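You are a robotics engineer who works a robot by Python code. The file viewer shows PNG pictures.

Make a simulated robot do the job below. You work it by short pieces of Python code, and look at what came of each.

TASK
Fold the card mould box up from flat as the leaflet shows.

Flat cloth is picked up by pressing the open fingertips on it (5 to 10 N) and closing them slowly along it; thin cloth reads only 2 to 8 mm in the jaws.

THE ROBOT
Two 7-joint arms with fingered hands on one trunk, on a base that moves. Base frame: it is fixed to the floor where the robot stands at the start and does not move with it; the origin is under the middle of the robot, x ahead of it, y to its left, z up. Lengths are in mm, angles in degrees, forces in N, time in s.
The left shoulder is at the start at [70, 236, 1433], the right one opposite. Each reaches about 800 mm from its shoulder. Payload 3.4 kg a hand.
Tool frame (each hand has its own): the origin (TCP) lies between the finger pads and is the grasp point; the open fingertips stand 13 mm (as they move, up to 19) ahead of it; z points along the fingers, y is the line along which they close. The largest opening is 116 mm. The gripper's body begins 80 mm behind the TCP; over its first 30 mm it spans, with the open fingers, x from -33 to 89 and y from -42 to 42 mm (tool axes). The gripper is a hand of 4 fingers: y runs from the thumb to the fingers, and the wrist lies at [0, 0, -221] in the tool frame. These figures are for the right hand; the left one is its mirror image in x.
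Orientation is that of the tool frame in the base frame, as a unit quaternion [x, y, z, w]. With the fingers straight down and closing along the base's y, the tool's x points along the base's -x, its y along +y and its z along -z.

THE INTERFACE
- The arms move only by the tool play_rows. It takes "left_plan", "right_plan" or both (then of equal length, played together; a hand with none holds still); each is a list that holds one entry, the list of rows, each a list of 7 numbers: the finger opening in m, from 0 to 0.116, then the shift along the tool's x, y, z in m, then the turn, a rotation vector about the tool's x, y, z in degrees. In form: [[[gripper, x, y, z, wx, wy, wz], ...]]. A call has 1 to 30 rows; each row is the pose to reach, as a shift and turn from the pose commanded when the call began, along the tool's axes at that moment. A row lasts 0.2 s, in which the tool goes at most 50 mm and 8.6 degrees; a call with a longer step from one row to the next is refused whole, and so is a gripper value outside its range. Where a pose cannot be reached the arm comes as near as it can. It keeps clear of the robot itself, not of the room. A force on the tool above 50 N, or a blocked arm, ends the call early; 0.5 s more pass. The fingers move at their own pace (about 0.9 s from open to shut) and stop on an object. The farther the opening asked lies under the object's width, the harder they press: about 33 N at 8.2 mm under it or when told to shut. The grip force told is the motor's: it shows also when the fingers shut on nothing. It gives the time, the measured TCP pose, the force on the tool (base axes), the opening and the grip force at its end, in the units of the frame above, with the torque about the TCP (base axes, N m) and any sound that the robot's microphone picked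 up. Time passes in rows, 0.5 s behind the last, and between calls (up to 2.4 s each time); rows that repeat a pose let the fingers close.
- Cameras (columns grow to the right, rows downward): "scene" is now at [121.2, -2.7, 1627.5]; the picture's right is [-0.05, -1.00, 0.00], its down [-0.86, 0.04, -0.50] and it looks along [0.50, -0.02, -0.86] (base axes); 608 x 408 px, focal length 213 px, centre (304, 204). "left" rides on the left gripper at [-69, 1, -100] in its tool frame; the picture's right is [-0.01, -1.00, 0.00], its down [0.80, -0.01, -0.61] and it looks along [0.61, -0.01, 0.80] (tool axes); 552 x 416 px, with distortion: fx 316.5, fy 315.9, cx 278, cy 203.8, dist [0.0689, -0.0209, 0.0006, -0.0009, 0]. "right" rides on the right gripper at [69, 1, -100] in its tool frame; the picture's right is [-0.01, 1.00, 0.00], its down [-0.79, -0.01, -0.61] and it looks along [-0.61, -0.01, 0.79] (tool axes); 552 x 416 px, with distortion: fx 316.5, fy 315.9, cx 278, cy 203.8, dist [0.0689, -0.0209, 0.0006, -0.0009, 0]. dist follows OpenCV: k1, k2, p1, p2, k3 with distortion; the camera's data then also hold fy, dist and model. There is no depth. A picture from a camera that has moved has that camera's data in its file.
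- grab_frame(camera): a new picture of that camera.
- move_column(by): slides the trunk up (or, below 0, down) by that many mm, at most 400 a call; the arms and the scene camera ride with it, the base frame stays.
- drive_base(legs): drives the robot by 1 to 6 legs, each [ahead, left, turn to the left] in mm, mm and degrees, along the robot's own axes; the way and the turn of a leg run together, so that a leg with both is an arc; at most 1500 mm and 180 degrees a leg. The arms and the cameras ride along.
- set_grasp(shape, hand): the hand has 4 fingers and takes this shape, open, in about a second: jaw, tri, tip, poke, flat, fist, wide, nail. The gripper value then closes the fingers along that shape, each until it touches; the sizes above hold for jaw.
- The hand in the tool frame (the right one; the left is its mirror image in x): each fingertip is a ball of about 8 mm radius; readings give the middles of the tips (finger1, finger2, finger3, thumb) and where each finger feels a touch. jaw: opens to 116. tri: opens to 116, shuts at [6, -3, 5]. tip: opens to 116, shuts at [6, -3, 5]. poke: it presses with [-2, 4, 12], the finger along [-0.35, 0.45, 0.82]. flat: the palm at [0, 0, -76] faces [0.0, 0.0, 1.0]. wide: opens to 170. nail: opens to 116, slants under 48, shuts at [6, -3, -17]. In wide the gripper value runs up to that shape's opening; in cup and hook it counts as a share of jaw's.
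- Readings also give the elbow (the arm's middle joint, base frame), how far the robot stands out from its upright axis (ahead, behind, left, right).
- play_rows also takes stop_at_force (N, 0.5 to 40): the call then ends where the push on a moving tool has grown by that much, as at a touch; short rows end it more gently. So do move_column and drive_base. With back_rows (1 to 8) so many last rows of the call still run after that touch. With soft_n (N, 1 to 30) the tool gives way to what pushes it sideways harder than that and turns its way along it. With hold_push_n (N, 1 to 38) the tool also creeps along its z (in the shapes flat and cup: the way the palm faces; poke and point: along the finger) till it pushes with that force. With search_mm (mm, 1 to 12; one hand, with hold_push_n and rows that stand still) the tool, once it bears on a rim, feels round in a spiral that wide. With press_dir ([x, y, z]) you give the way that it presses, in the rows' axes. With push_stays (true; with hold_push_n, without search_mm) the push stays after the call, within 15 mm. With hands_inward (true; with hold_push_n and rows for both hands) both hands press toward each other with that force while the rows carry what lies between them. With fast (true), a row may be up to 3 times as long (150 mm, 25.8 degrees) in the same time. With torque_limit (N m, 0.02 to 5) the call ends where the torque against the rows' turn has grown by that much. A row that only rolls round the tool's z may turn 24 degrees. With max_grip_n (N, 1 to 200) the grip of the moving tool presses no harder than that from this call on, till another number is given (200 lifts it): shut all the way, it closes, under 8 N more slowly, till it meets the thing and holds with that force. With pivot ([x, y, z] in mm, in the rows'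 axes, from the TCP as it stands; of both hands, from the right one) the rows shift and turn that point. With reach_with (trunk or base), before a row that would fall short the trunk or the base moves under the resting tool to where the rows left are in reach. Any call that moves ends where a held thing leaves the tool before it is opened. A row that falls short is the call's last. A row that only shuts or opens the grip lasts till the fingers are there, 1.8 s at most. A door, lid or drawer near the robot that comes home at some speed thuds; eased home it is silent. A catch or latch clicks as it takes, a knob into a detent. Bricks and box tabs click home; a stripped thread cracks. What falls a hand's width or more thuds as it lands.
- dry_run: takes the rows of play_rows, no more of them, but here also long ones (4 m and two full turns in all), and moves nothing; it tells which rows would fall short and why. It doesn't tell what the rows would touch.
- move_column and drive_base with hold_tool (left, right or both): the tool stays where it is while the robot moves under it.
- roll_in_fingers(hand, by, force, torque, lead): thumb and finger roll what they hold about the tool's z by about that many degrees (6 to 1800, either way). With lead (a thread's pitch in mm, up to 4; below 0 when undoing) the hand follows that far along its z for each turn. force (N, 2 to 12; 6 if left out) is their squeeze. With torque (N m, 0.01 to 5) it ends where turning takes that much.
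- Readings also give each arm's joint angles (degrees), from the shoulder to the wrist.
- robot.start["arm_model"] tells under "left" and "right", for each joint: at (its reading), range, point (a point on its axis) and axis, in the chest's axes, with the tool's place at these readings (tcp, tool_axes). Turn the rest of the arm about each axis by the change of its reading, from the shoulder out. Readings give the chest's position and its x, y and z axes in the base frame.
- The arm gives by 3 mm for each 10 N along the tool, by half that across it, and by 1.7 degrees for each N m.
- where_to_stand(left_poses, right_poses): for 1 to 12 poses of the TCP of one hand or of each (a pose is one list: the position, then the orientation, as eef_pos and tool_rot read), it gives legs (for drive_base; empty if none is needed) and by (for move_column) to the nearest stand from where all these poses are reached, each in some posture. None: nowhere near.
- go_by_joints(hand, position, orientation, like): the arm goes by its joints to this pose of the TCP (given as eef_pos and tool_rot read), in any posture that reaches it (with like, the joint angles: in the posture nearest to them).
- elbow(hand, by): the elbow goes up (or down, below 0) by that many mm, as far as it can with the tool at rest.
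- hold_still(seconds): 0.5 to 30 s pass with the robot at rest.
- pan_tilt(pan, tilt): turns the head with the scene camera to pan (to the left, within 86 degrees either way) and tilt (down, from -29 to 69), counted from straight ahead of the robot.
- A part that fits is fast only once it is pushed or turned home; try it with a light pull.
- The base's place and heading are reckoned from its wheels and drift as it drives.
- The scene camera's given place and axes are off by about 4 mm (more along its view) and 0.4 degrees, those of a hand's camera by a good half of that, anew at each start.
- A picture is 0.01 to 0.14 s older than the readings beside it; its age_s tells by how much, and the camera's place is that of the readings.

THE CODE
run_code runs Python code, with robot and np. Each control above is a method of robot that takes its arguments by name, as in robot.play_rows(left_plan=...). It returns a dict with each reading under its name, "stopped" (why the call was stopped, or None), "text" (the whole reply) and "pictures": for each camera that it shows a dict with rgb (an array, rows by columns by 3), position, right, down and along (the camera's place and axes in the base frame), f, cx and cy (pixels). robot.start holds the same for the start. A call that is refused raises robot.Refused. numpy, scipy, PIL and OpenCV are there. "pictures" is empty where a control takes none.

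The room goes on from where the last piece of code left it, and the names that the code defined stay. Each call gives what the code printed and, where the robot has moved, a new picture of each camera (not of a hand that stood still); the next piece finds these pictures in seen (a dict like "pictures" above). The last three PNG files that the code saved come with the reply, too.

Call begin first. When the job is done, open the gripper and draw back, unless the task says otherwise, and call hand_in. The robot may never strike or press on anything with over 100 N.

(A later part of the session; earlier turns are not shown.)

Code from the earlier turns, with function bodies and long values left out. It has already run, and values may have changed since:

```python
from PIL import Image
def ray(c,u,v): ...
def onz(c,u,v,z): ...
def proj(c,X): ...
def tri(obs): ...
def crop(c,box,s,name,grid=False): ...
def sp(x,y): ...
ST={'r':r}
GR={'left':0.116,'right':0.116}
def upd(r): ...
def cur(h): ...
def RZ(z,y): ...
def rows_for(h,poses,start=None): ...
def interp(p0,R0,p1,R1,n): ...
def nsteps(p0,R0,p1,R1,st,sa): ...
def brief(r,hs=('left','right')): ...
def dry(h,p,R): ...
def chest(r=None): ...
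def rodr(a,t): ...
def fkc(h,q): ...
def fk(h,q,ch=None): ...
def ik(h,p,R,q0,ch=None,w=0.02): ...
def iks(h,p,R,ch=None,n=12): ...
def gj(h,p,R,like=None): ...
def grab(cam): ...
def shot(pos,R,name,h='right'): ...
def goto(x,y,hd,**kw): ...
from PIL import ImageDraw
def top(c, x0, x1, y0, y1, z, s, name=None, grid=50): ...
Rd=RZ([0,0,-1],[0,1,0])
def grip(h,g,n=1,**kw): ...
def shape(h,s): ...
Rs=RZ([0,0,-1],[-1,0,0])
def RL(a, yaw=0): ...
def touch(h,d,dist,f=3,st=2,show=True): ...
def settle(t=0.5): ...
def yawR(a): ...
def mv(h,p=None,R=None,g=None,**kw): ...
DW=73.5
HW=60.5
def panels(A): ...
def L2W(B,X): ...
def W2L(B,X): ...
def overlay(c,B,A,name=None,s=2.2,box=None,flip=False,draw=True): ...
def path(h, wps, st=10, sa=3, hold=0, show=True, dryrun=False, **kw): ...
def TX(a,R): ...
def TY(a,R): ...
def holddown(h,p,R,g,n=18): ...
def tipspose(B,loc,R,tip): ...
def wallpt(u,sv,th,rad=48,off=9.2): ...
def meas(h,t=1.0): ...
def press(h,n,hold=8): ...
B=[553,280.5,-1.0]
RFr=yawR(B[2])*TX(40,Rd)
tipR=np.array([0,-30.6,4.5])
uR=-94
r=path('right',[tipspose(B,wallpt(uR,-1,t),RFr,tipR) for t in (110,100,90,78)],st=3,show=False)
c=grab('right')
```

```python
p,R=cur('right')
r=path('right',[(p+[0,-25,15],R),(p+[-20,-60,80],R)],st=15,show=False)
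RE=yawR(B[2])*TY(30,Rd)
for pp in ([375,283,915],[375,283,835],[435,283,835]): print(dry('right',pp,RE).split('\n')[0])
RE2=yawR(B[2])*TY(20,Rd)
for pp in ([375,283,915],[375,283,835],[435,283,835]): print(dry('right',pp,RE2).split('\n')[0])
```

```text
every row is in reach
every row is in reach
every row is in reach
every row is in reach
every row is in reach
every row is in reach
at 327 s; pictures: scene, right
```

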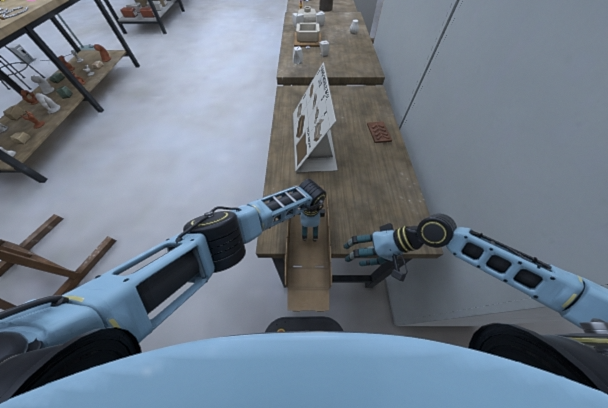

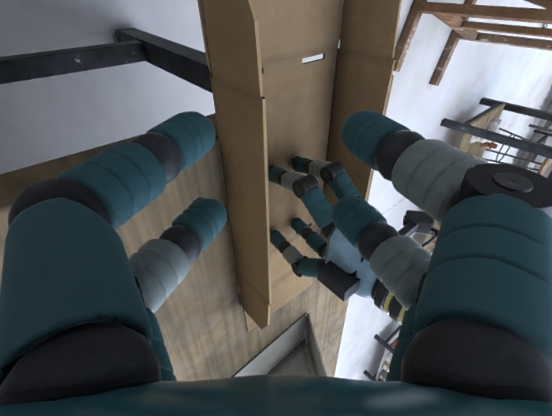

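```python
r=path('right',[([385,200,925],TX(15,RE)),([375,283,915],RE)],st=20,sa=5)
shape('right','wide');WT=[]
for g in (0.17,0.15,0.13,0.11,0.09,0.07,0.05,0.03,0.01):
    r=grip('right',g,3);t=np.array(r['right_fingertips']);WT.append([g,np.abs(t[:,1]).mean(),t[:,2].mean()]);print(g,r['right_opening'],WT[-1])
WT=np.array(WT)
r=grip('right',0.17,3);settle()
overlay(grab('right'),B,{'w+':90,'w-':90},'a.png',flip=True)
```

```text
t=330.9 stopped=None
 right: p=[377.4, 284.3, 914.9] z=[0.5, -0.02, -0.87] y=[0.03, 1.0, -0.01] F=[-1.1, -0.5, 0.0] open=45.4 gf=0.1
  | left_still pressing with: 26
  | left_touch: [[-16.5, 44.6, 13.0], [20.7, 49.1, 12.7], [20.7, -47.1, 11.7], [-17.7, -50.0, 11.7]]
  | right joints allow a turn about the tool's z of: [130.0, -240.0]
wide 168.1 [[19.2, 91.8, -11.5], [-18.4, 91.8, -10.8], [-18.9, -92.3, -11.8], [17.8, -92.3, -12.1]] None
0.17 169.6 [0.17, np.float64(94.07499999999999), np.float64(-13.05)]
0.15 150.6 [0.15, np.float64(82.05), np.float64(-6.2)]
0.13 127.9 [0.13, np.float64(72.525), np.float64(1.325)]
0.11 109.8 [0.11, np.float64(61.925), np.float64(5.275)]
0.09 91.1 [0.09, np.float64(52.75), np.float64(4.9750000000000005)]
0.07 70.4 [0.07, np.float64(43.400000000000006), np.float64(4.825)]
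0.05 49.1 [0.05, np.float64(33.025000000000006), np.float64(5.175000000000001)]
0.03 28.3 [0.03, np.float64(22.499999999999996), np.float64(4.725)]
0.01 10.1 [0.01, np.float64(11.65), np.float64(4.0249999999999995)]
at 346 s; pictures: scene, right, a.png
```

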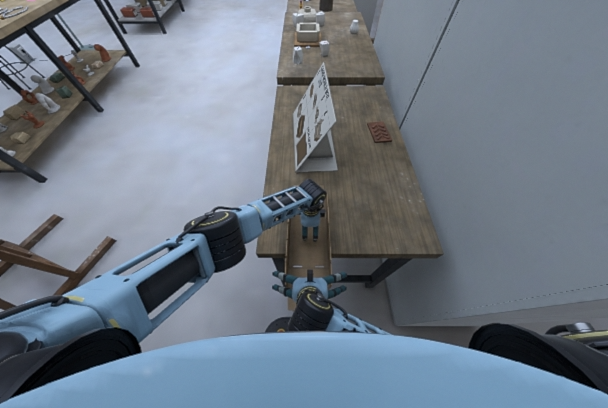

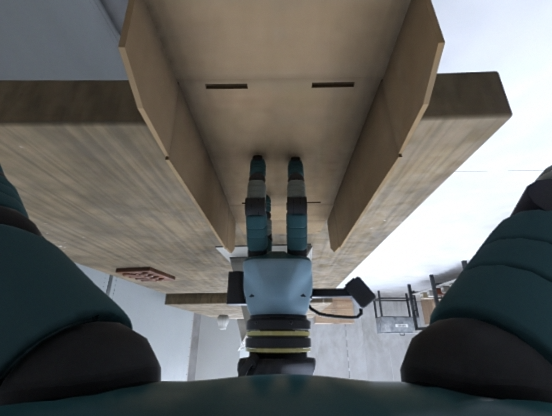

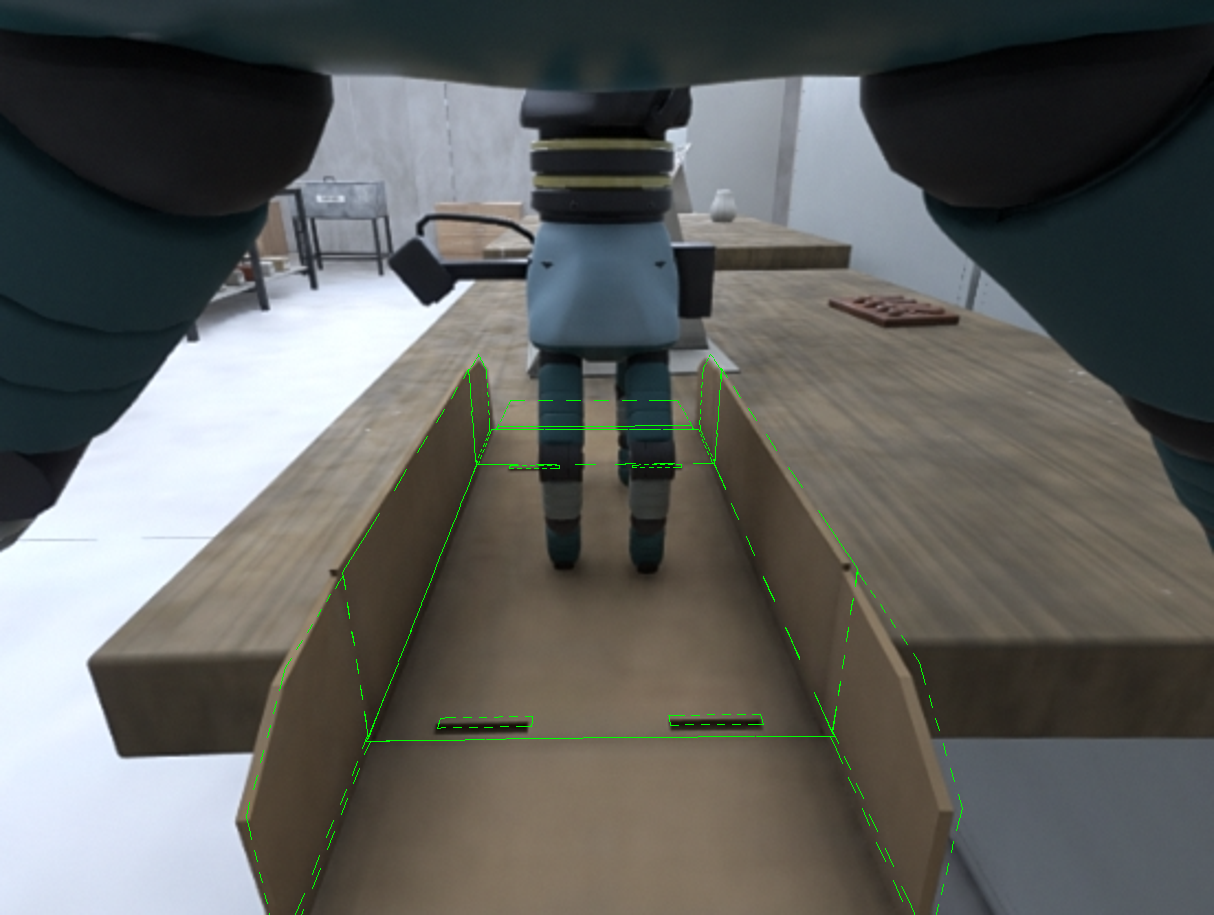

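```python
def widez(g): return np.interp(g,WT[::-1,0],WT[::-1,2])
def earpose(B,su,u,v,z,R):
    g=float(np.clip((2*v-16)/1000,0,0.17));tip=np.array([-19,0,widez(g)])
    return (L2W(B,[su*u,0,z])-R.apply(tip),R,g)
def earuv(ph,rad=48):
    t=np.radians(ph);return 111+rad*np.cos(t)+9.2*np.sin(t),73.5-rad*np.sin(t)+9.2*np.cos(t)
def rawrows(h,ps,show=True,**kw):
    settle();start=cur(h)
    for i in range(0,len(ps),30):
        ch=ps[i:i+30];r=upd(robot.play_rows(**{h+'_plan':[rows_for(h,ch,start)]},**kw));start=ch[-1][:2];GR[h]=ch[-1][2]
        if r['stopped']:break
    if show: brief(r,(h,))
    return r
B=[553,280.5,-1.0]
r=path('right',[earpose(B,-1,160,93,85,RE),earpose(B,-1,160,93,42,RE)],st=6,stop_at_force=3)
if not r['stopped']:
    ps=[earpose(B,-1,160,88,42,RE)]+[earpose(B,-1,*earuv(ph),40,RE) for ph in (0,6,12,18,24,30,36,42,48)]
    r=rawrows('right',ps,stop_at_force=6);print(meas('right'))
overlay(grab('right'),B,{'w+':88,'w-':93,'e-+':48,'e--':48},'a.png',flip=True)
```

```text
t=350.8 stopped=None
 right: p=[382.2, 282.4, 823.9] z=[0.5, -0.01, -0.87] y=[0.02, 1.0, -0.0] F=[0.2, -0.4, 0.3] open=169.7 gf=0.1
  | left_still pressing with: 26
  | left_touch: [[-17.3, 45.7, 13.0], [20.5, 51.5, 12.2], [19.4, -48.1, 11.7], [-17.2, -49.9, 11.7]]
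  | right_touch: [-, [-19.0, 76.2, -23.4], -, -]
  | right joints allow a turn about the tool's z of: [130.0, -230.0]
t=354.1 stopped=None
 right: p=[385.5, 283.6, 834.9] z=[0.5, -0.0, -0.86] y=[0.02, 1.0, 0.01] F=[-0.3, -1.2, -0.4] open=101.7 gf=12.2
  | left_still pressing with: 26
  | left_touch: [[-17.6, 45.5, 13.6], [20.8, 51.5, 13.2], [20.1, -47.3, 11.8], [-18.3, -50.5, 12.0]]
  | right_touch: [-, [-21.2, 41.9, 10.8], [-20.8, -43.0, 11.0], -]
  | right joints allow a turn about the tool's z of: [130.0, -230.0]
(array([-1.1, -1.1, -0.3]), [None, [-23.0, 45.3, 4.6], [-22.3, -43.3, 5.9], None])
at 355 s; pictures: scene, right, a.png
```

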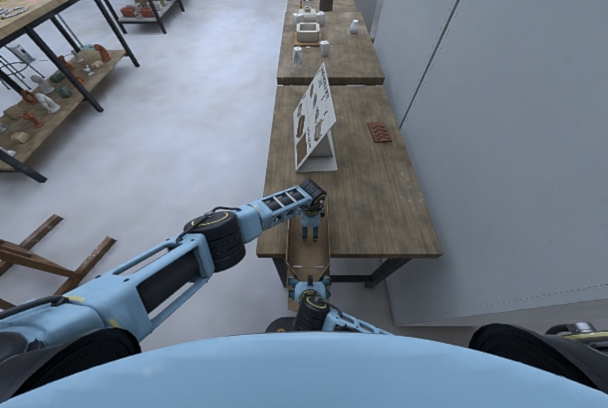

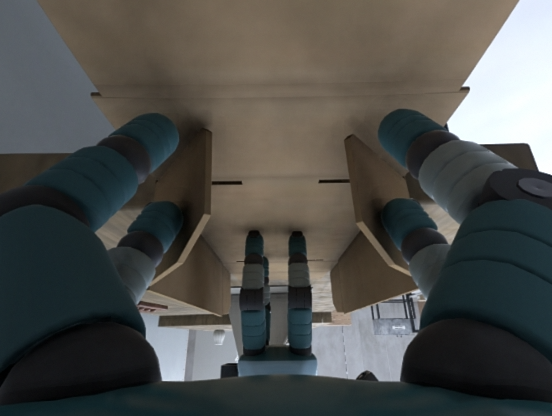

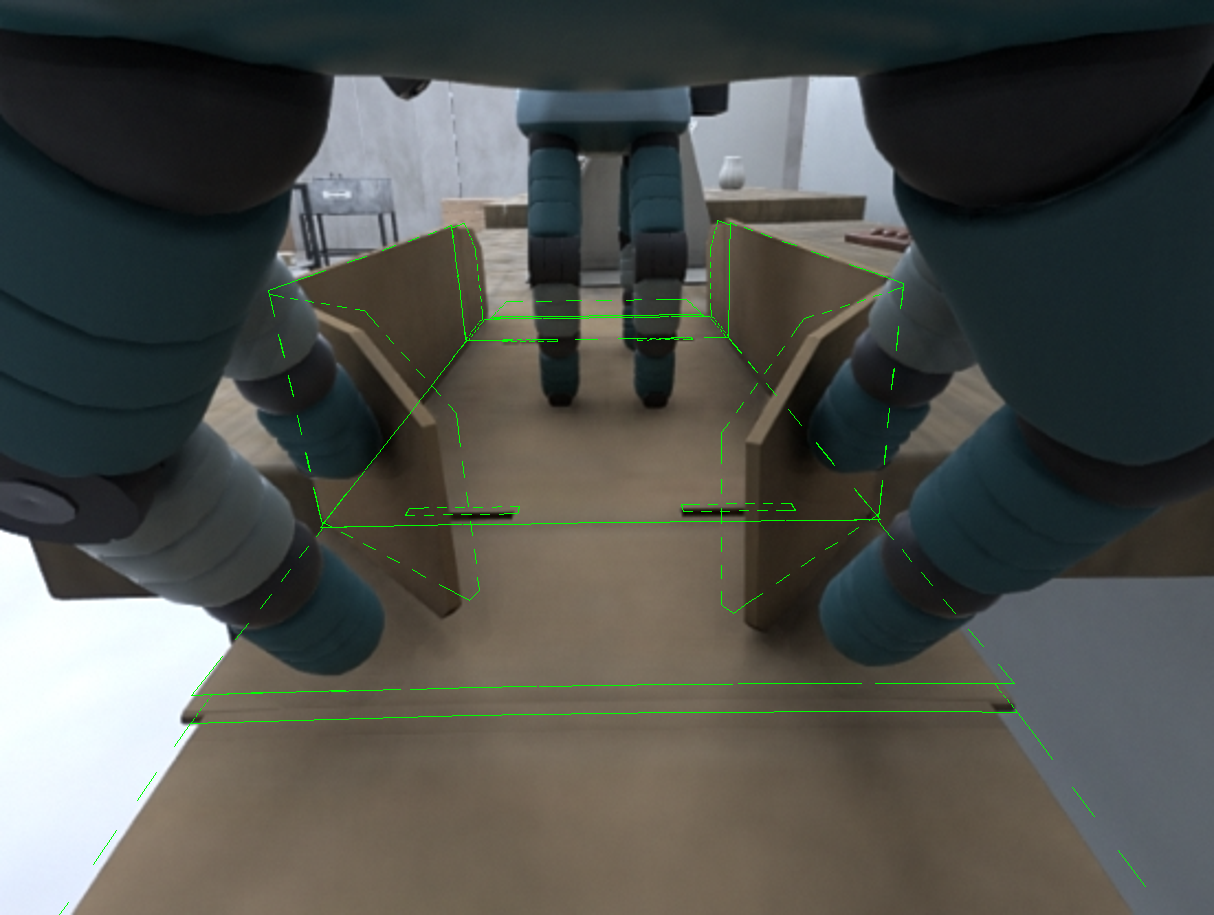

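```python
r=grip('right',GR['right'],5);print(r['right_opening'],r['right_grip_force'],r['right_fingertips'])
for ph in (56,66,78):
    ps=[earpose(B,-1,*earuv(ph),40,RE)]*5
    r=rawrows('right',ps,stop_at_force=6,show=False);print(ph,ps[0][2],r['stopped'],r['right_opening'],r['right_grip_force'],meas('right'))
overlay(grab('right'),B,{'w+':88,'w-':93,'e-+':78,'e--':78},'a.png',flip=True);print(ST['r']['right_fingertips'])
```

```text
70.5 0.1 [[19.5, 43.7, 5.0], [-20.1, 43.2, 5.0], [-19.5, -42.9, 5.0], [17.9, -43.7, 4.3]]
56 0.061701542458577736 None 63.0 0.0 (array([-0.3, -0.7,  0. ]), [None, None, [-23.6, -32.8, 7.0], None])
66 0.05078359029890504 None 52.9 0.1 (array([-0.7, -0.9, -0.4]), [None, None, [-23.6, -29.2, 8.2], None])
78 0.04092340544060144 None 41.5 0.0 (array([-0.9, -0.8,  0.2]), [None, None, [-24.1, -28.6, 12.2], None])
[[19.1, 28.7, 4.0], [-19.3, 28.3, 4.2], [-18.8, -26.8, 4.1], [18.6, -28.1, 4.9]]
at 367 s; pictures: scene, right, a.png
```

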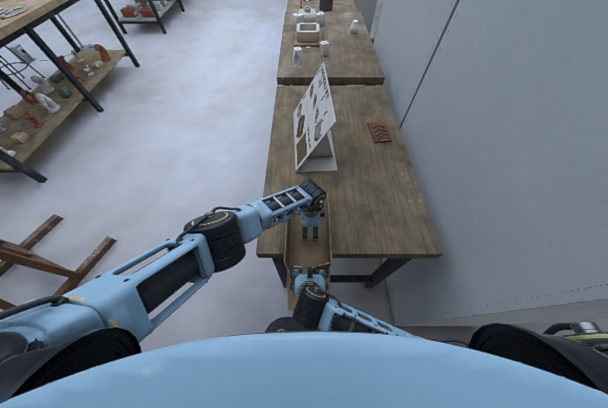

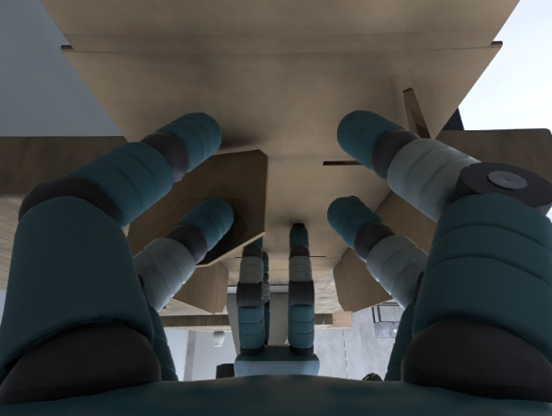

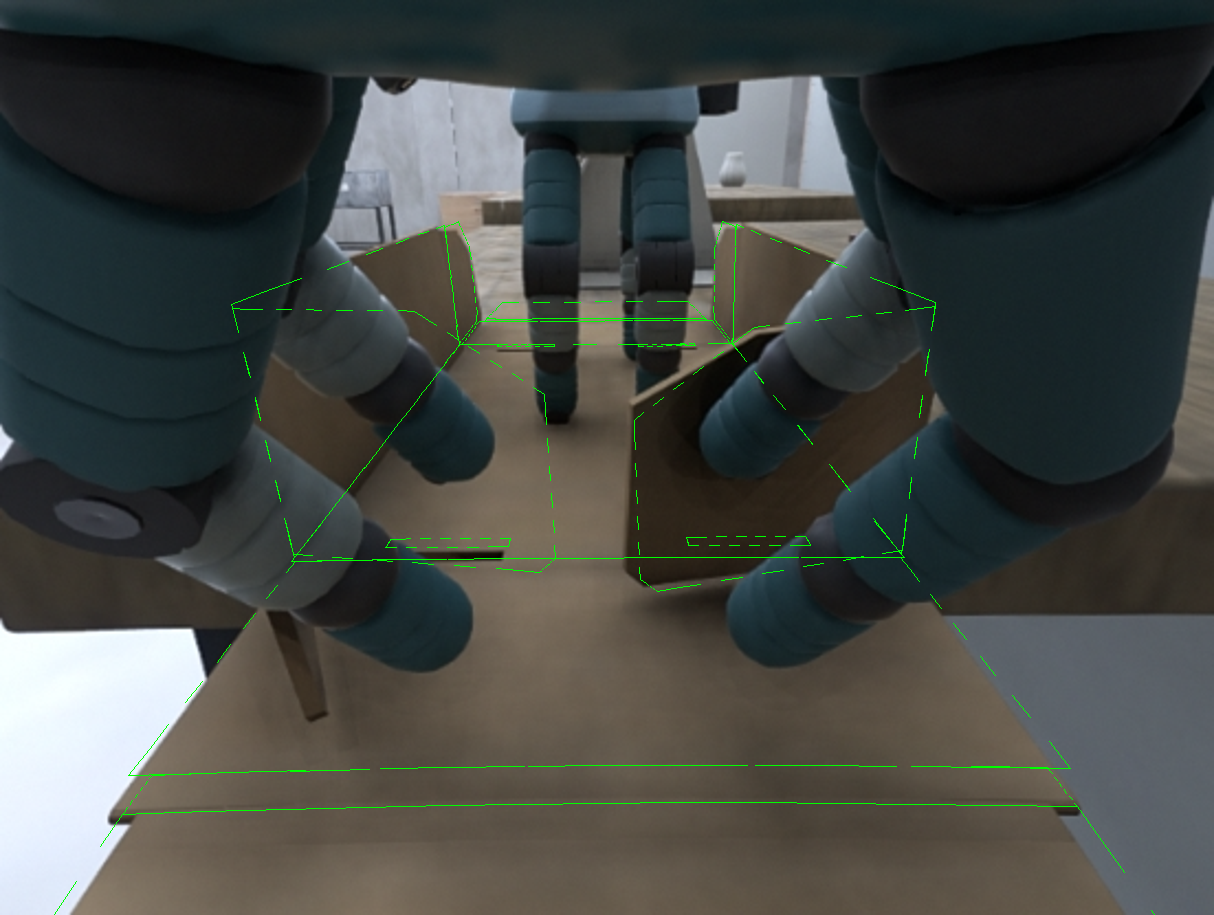

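```python
c=grab('right');crop(c,(276,0,552,260),4,'a.png')
a=np.array(Image.open('a.png')).astype(float);Image.fromarray(np.clip((a/255)**0.6*255,0,255).astype(np.uint8)[::-1,::-1]).save('a.png')
crop(grab('scene'),(265,220,355,320),10,'b.png')
print(ST['r']['left_fingertips'],cur('left')[0],cur('right')[0])
```

```text
[[-18.9, 40.8, 4.1], [18.9, 45.9, 4.5], [19.3, -43.9, 4.3], [-18.4, -45.7, 3.5]] [587.8 278.2 815.6] [404.1 282.7 837.8]
at 367 s; pictures: a.png, b.png
```

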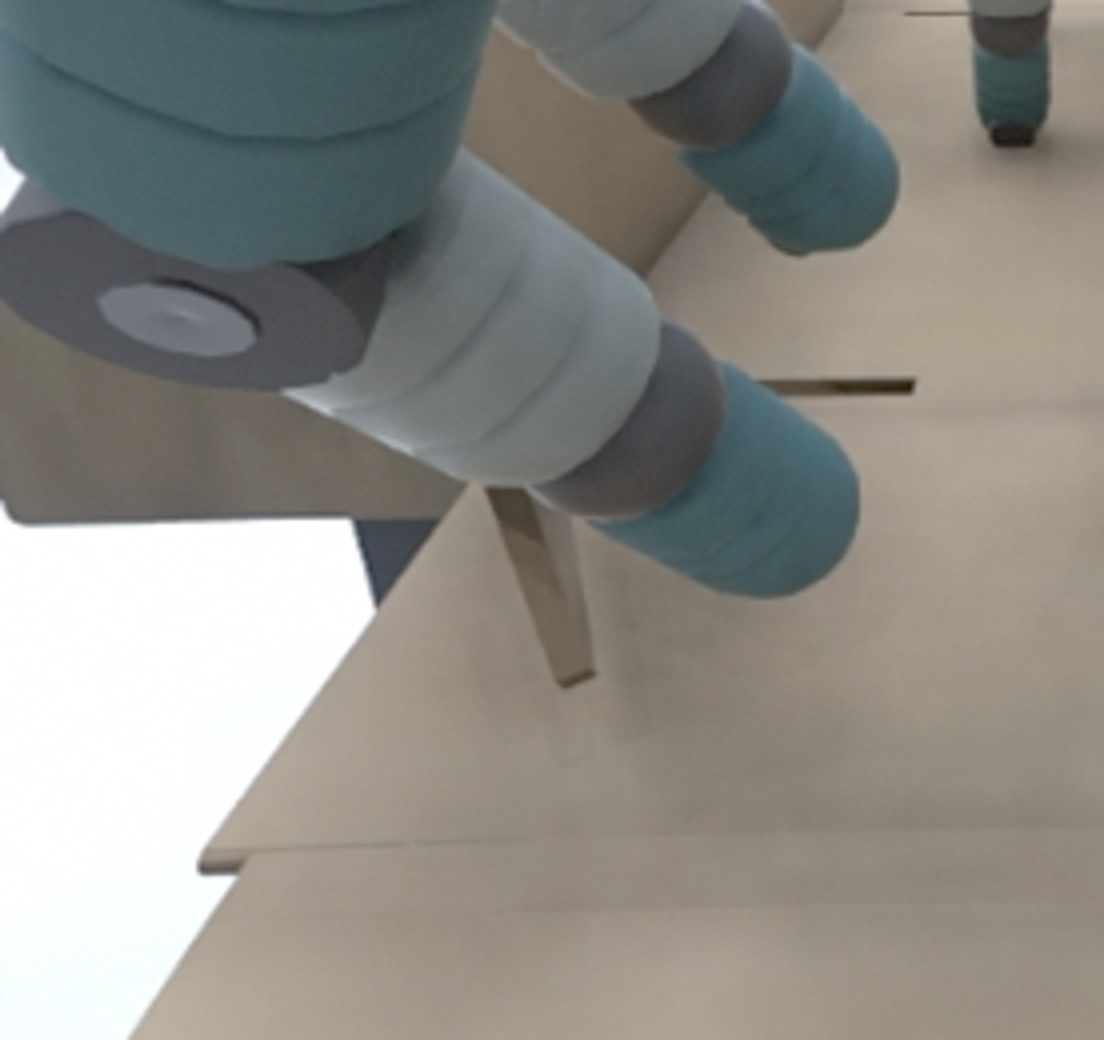

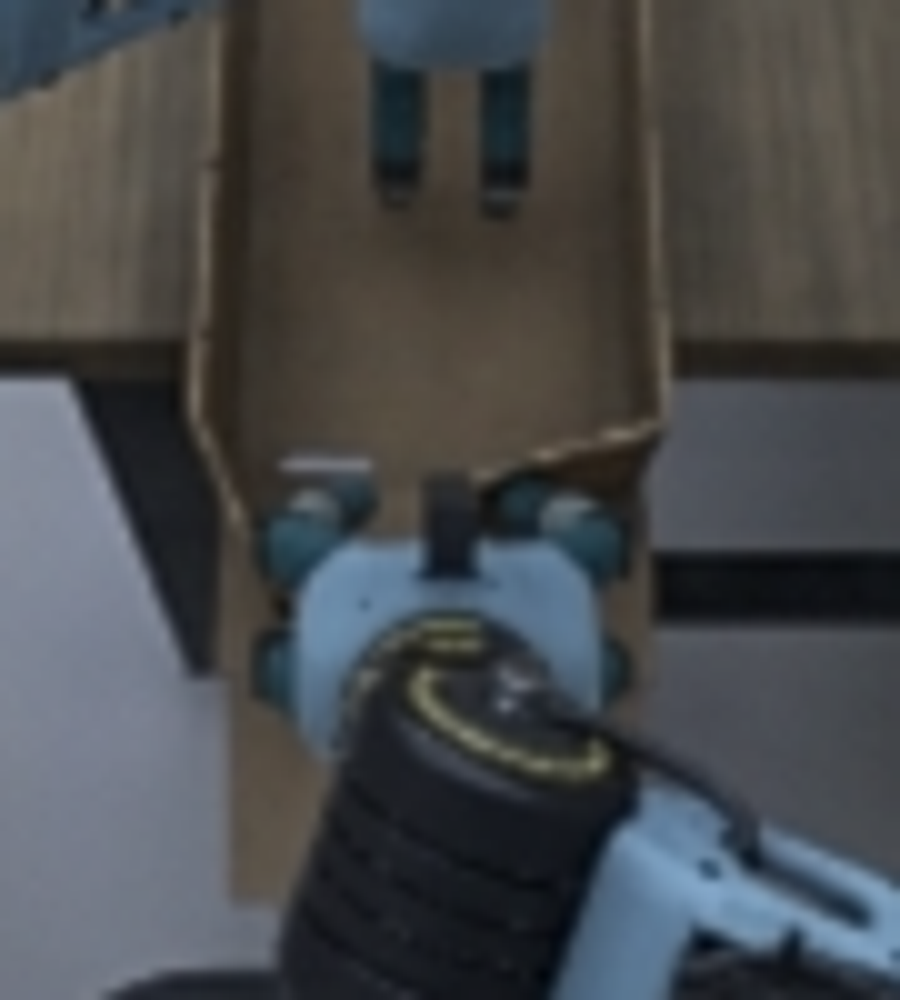

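```python
RE2=yawR(B[2])*TY(22,Rd)
def ep(u,z,R,g=0.041,v=0,su=-1): return (L2W(B,[su*u,v,z])-R.apply([-19,0,4.5]),R,g)
GR['right']=0.041
r=path('right',[ep(125,33,RE2)],st=2,sa=2,stop_at_force=5);print(meas('right'))
for u in (115,106,97):
    r=path('right',[ep(u,31,RE2)],st=3,stop_at_force=5,show=False);print(u,r['stopped'],meas('right'))
    if r['stopped']:break
overlay(grab('right'),B,{'w+':88,'w-':93,'e-+':20,'e--':117},'a.png',flip=True)
r=path('right',[ep(128,33,RE2)],st=4,show=False);settle(2)
overlay(grab('right'),B,{'w+':88,'w-':93,'e-+':20,'e--':90},'b.png',flip=True)
```

```text
t=368.9 stopped=None
 right: p=[408.8, 283.7, 830.9] z=[0.37, -0.0, -0.93] y=[0.02, 1.0, 0.0] F=[-0.5, -0.7, 1.0] open=40.1 gf=0.0
  | left_still pressing with: 26
  | left_touch: [[-17.5, 45.0, 12.5], [20.9, 50.6, 12.8], [19.8, -48.1, 11.9], [-18.2, -51.0, 12.4]]
  | right_touch: [-, -, [-24.7, -29.3, 9.1], -]
  | right joints allow a turn about the tool's z of: [100.0, -220.0]
(array([-0.7, -0.5,  0.7]), [None, None, [-25.4, -29.7, 10.3], None])
115 None (array([-0.6,  0.4,  0. ]), [None, None, [-23.2, -31.0, 13.9], None])
106 None (array([-0.4,  0.2, -0. ]), [None, None, [-22.8, -29.5, 13.6], None])
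97 None (array([-0.6,  0.2, -0.2]), [None, None, [-23.4, -30.8, 13.9], None])
at 383 s; pictures: scene, right, a.png, b.png
```

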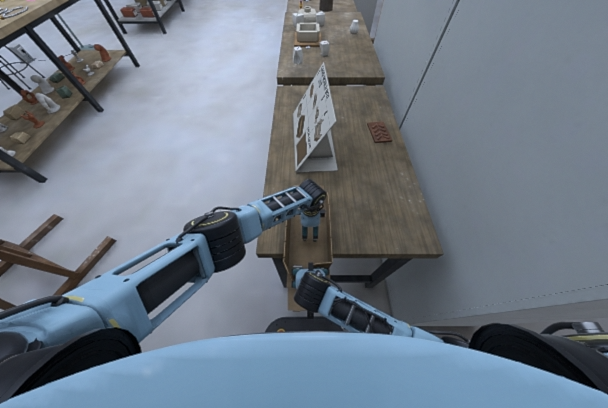

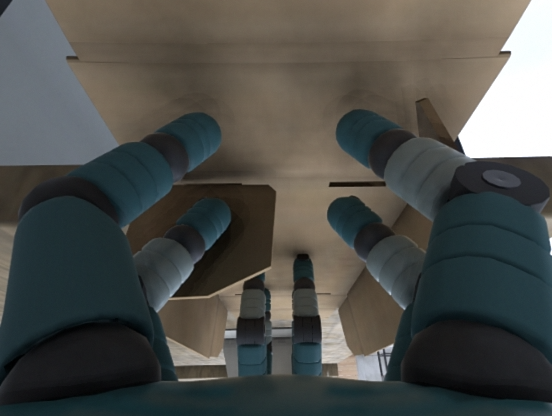

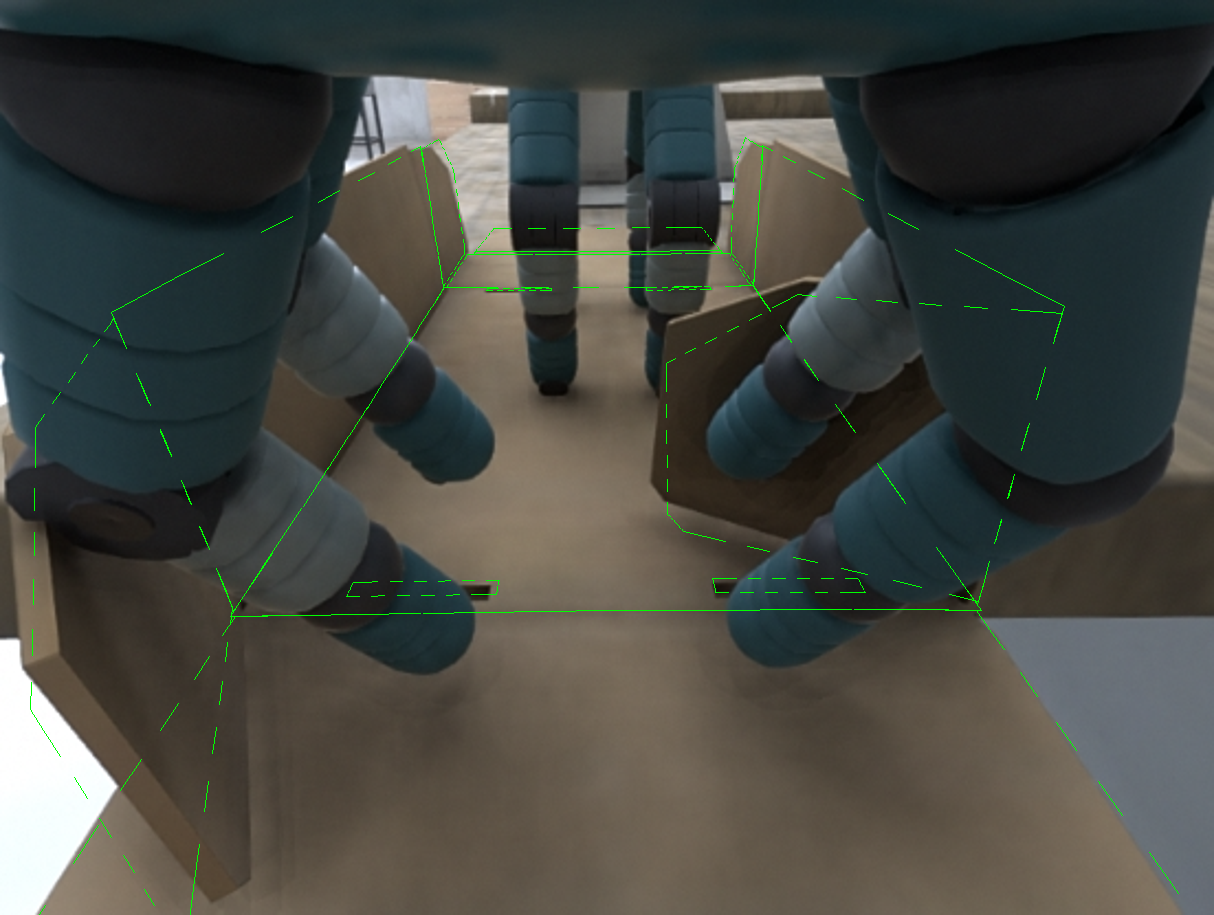

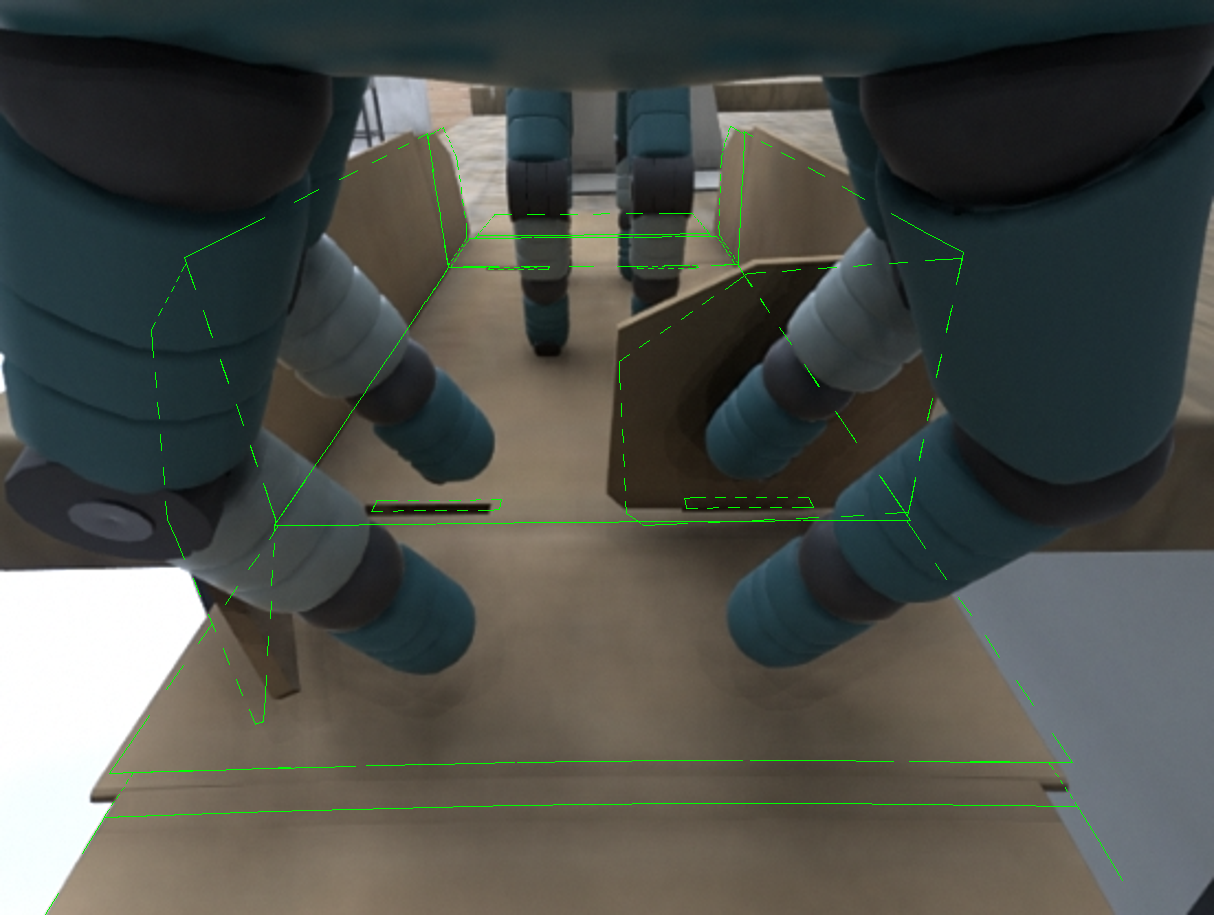

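```python
r=path('right',[ep(135,85,RE2),([375,283,915],RE)],st=10,show=False)
shape('right','wide');settle()
def wallticks(c,B,u,name,s=4,box=None):
    H,W=c['rgb'].shape[:2];box=box or (0,0,W,H)
    im=overlay(c,B,{},None,s=s,box=box,draw=False);d=ImageDraw.Draw(im)
    for sv in (1,-1):
        for th in range(70,111,5):
            X=L2W(B,[[uu,sv*(DW+HW*np.cos(np.radians(th))),HW*np.sin(np.radians(th))] for uu in (u,u+12)]);uv=(proj(c,X)+.5-box[:2])*s
            d.line([tuple(uv[0]),tuple(uv[1])],fill=(255,0,0) if th==90 else (0,255,0))
        X=L2W(B,[[uu,sv*DW,1] for uu in (u,u+12)]);uv=(proj(c,X)+.5-box[:2])*s;d.line([tuple(uv[0]),tuple(uv[1])],fill=(255,255,0))
    for k,P_ in panels({}).items():
        if 'slot' in k:
            uv=(proj(c,L2W(B,P_))+.5-box[:2])*s;d.line([tuple(x) for x in uv]+[tuple(uv[0])],fill=(0,255,0))
    im=im.rotate(180)
    if name: im.save(name)
    return im
c=grab('right');wallticks(c,B,-100,'a.png',box=(120,50,440,280));print(ST['r']['time_s'])
settle(30);c=grab('right');wallticks(c,B,-100,'b.png',box=(120,50,440,280))
```

```text
wide 164.2 [[19.0, 91.4, -10.2], [-19.4, 90.9, -10.0], [-19.4, -89.9, -11.3], [18.2, -90.3, -10.8]] None
387.6
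at 418 s; pictures: scene, right, a.png, b.png
```

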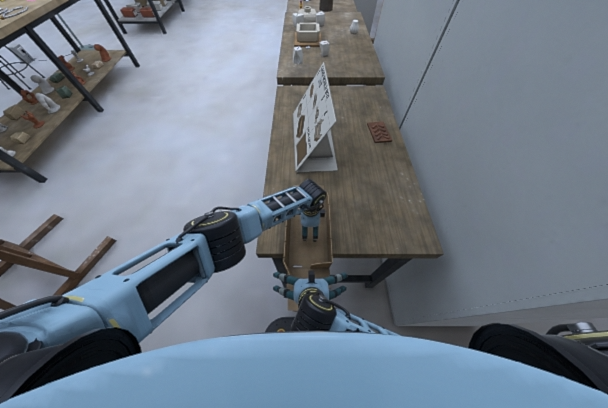

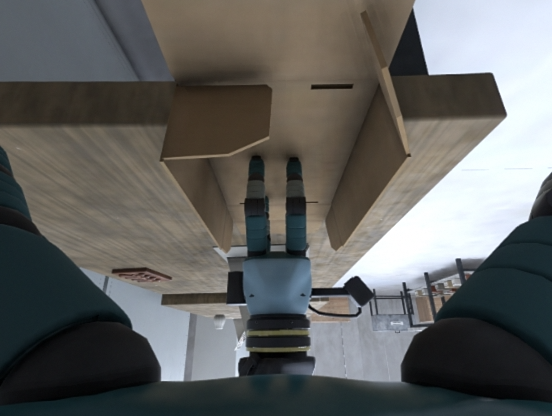

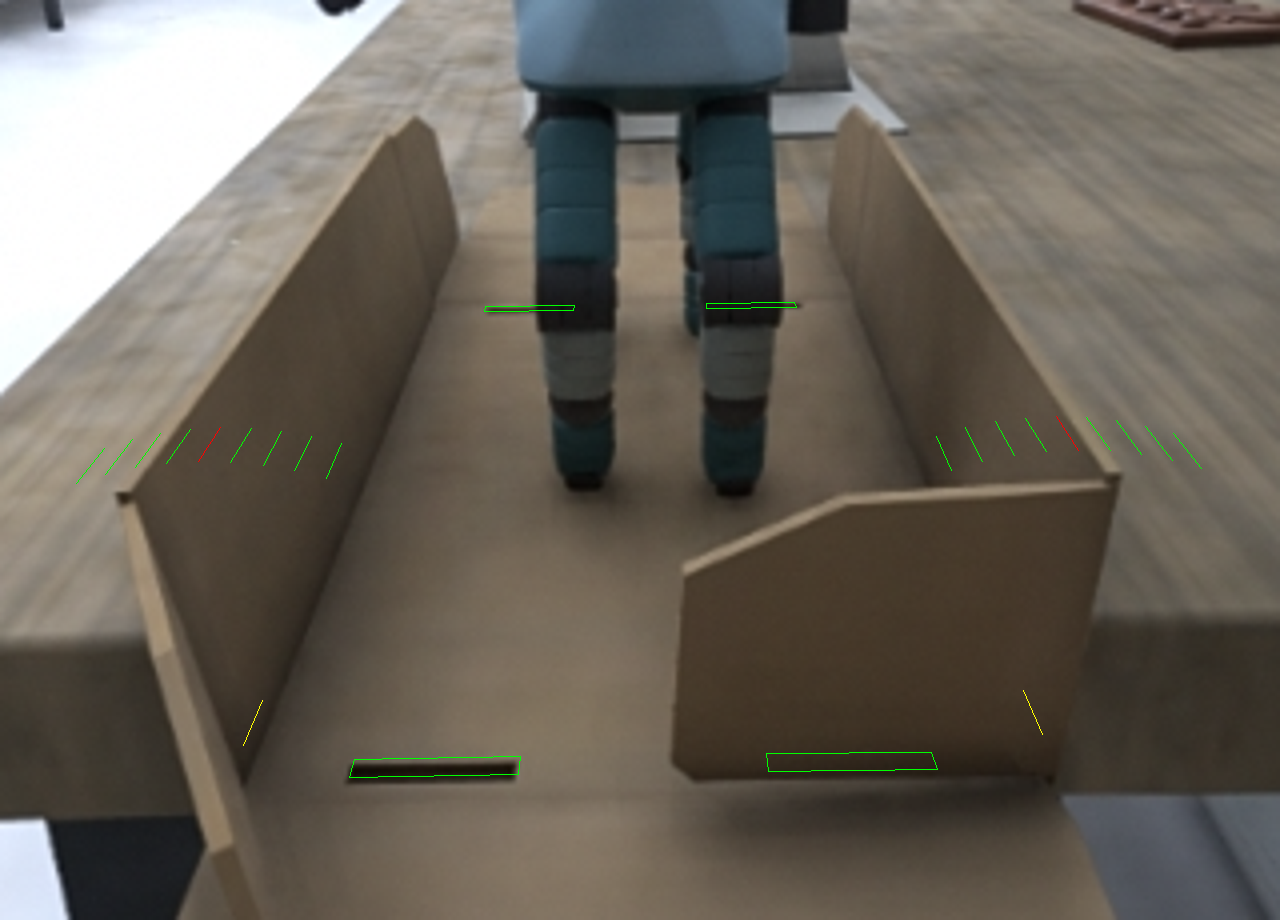

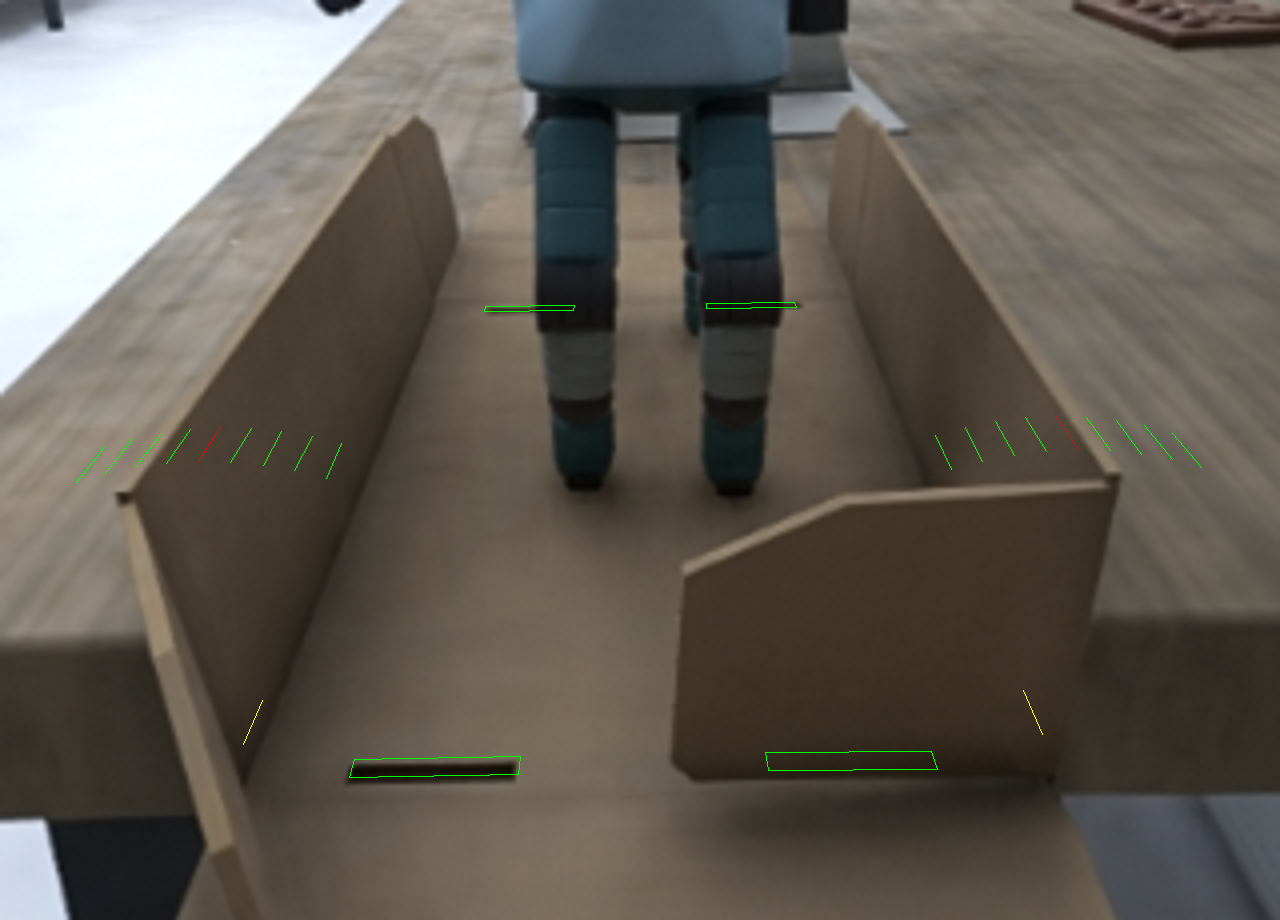

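```python
r=grip('right',0.045,3);print(r['right_fingertips'])
RW=yawR(B[2])*TY(10,Rd);tip=np.array([0,30.4,4.5]);u0=-88
r=path('right',[tipspose(B,[u0-15,100,95],RW,tip),tipspose(B,[u0,100,85],RW,tip),tipspose(B,[u0,100,45],RW,tip)],st=8,stop_at_force=3)
if not r['stopped']:
  for ths in ((80,90,100),(110,118),(127,)):
    r=path('right',[tipspose(B,wallpt(u0,1,t,46,8.2),RW,tip) for t in ths],st=3,show=False,stop_at_force=10);print(ths,r['stopped'],meas('right'))
    if r['stopped']:break
overlay(grab('right'),B,{'w+':127,'w-':87,'e-+':10,'e--':90},'a.png',flip=True)
r=path('right',[tipspose(B,wallpt(u0,1,t,46,8.2),RW,tip) for t in (115,100,85)]+[tipspose(B,[u0,95,50],RW,tip),tipspose(B,[u0,95,90],RW,tip),([375,283,915],RE)],st=5,show=False)
shape('right','wide');settle()
c=grab('right');wallticks(c,B,-100,'b.png',box=(120,0,440,280))
```

```text
[[18.8, 30.4, 5.1], [-19.3, 30.5, 5.0], [-18.7, -30.2, 4.2], [18.0, -29.6, 4.2]]
t=425.5 stopped=None
 right: p=[449.9, 351.4, 901.9] z=[0.17, -0.01, -0.98] y=[0.02, 1.0, -0.01] F=[0.1, 0.5, 0.2] open=45.0 gf=0.1
  | left_still pressing with: 26
  | left_touch: [[-17.3, 46.2, 13.2], [21.6, 50.6, 12.1], [19.2, -48.3, 12.7], [-18.0, -50.7, 12.4]]
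  | right hand out of reach, approached as far as the arm can: row 14 (row 14: the arm would meet the other arm; short by 5.0 mm and 0.0 degrees)
  | right joints allow a turn about the tool's z of: [10.0, -150.0]
(80, 90, 100) None (array([ 0.4,  2.2, -0.4]), [[19.2, 23.8, 6.8], [-17.7, 23.5, 6.1], None, None])
(110, 118) None (array([-1.6,  5.7,  0.1]), [[19.2, 26.5, 6.7], None, None, None])
(127,) None (array([-0. ,  6.6,  1.5]), [[18.5, 25.6, 8.1], None, None, None])
wide 164.5 [[18.4, 91.9, -12.1], [-19.0, 90.9, -10.4], [-19.3, -91.2, -10.8], [18.4, -88.0, -10.3]] None
at 447 s; pictures: scene, right, a.png, b.png
```

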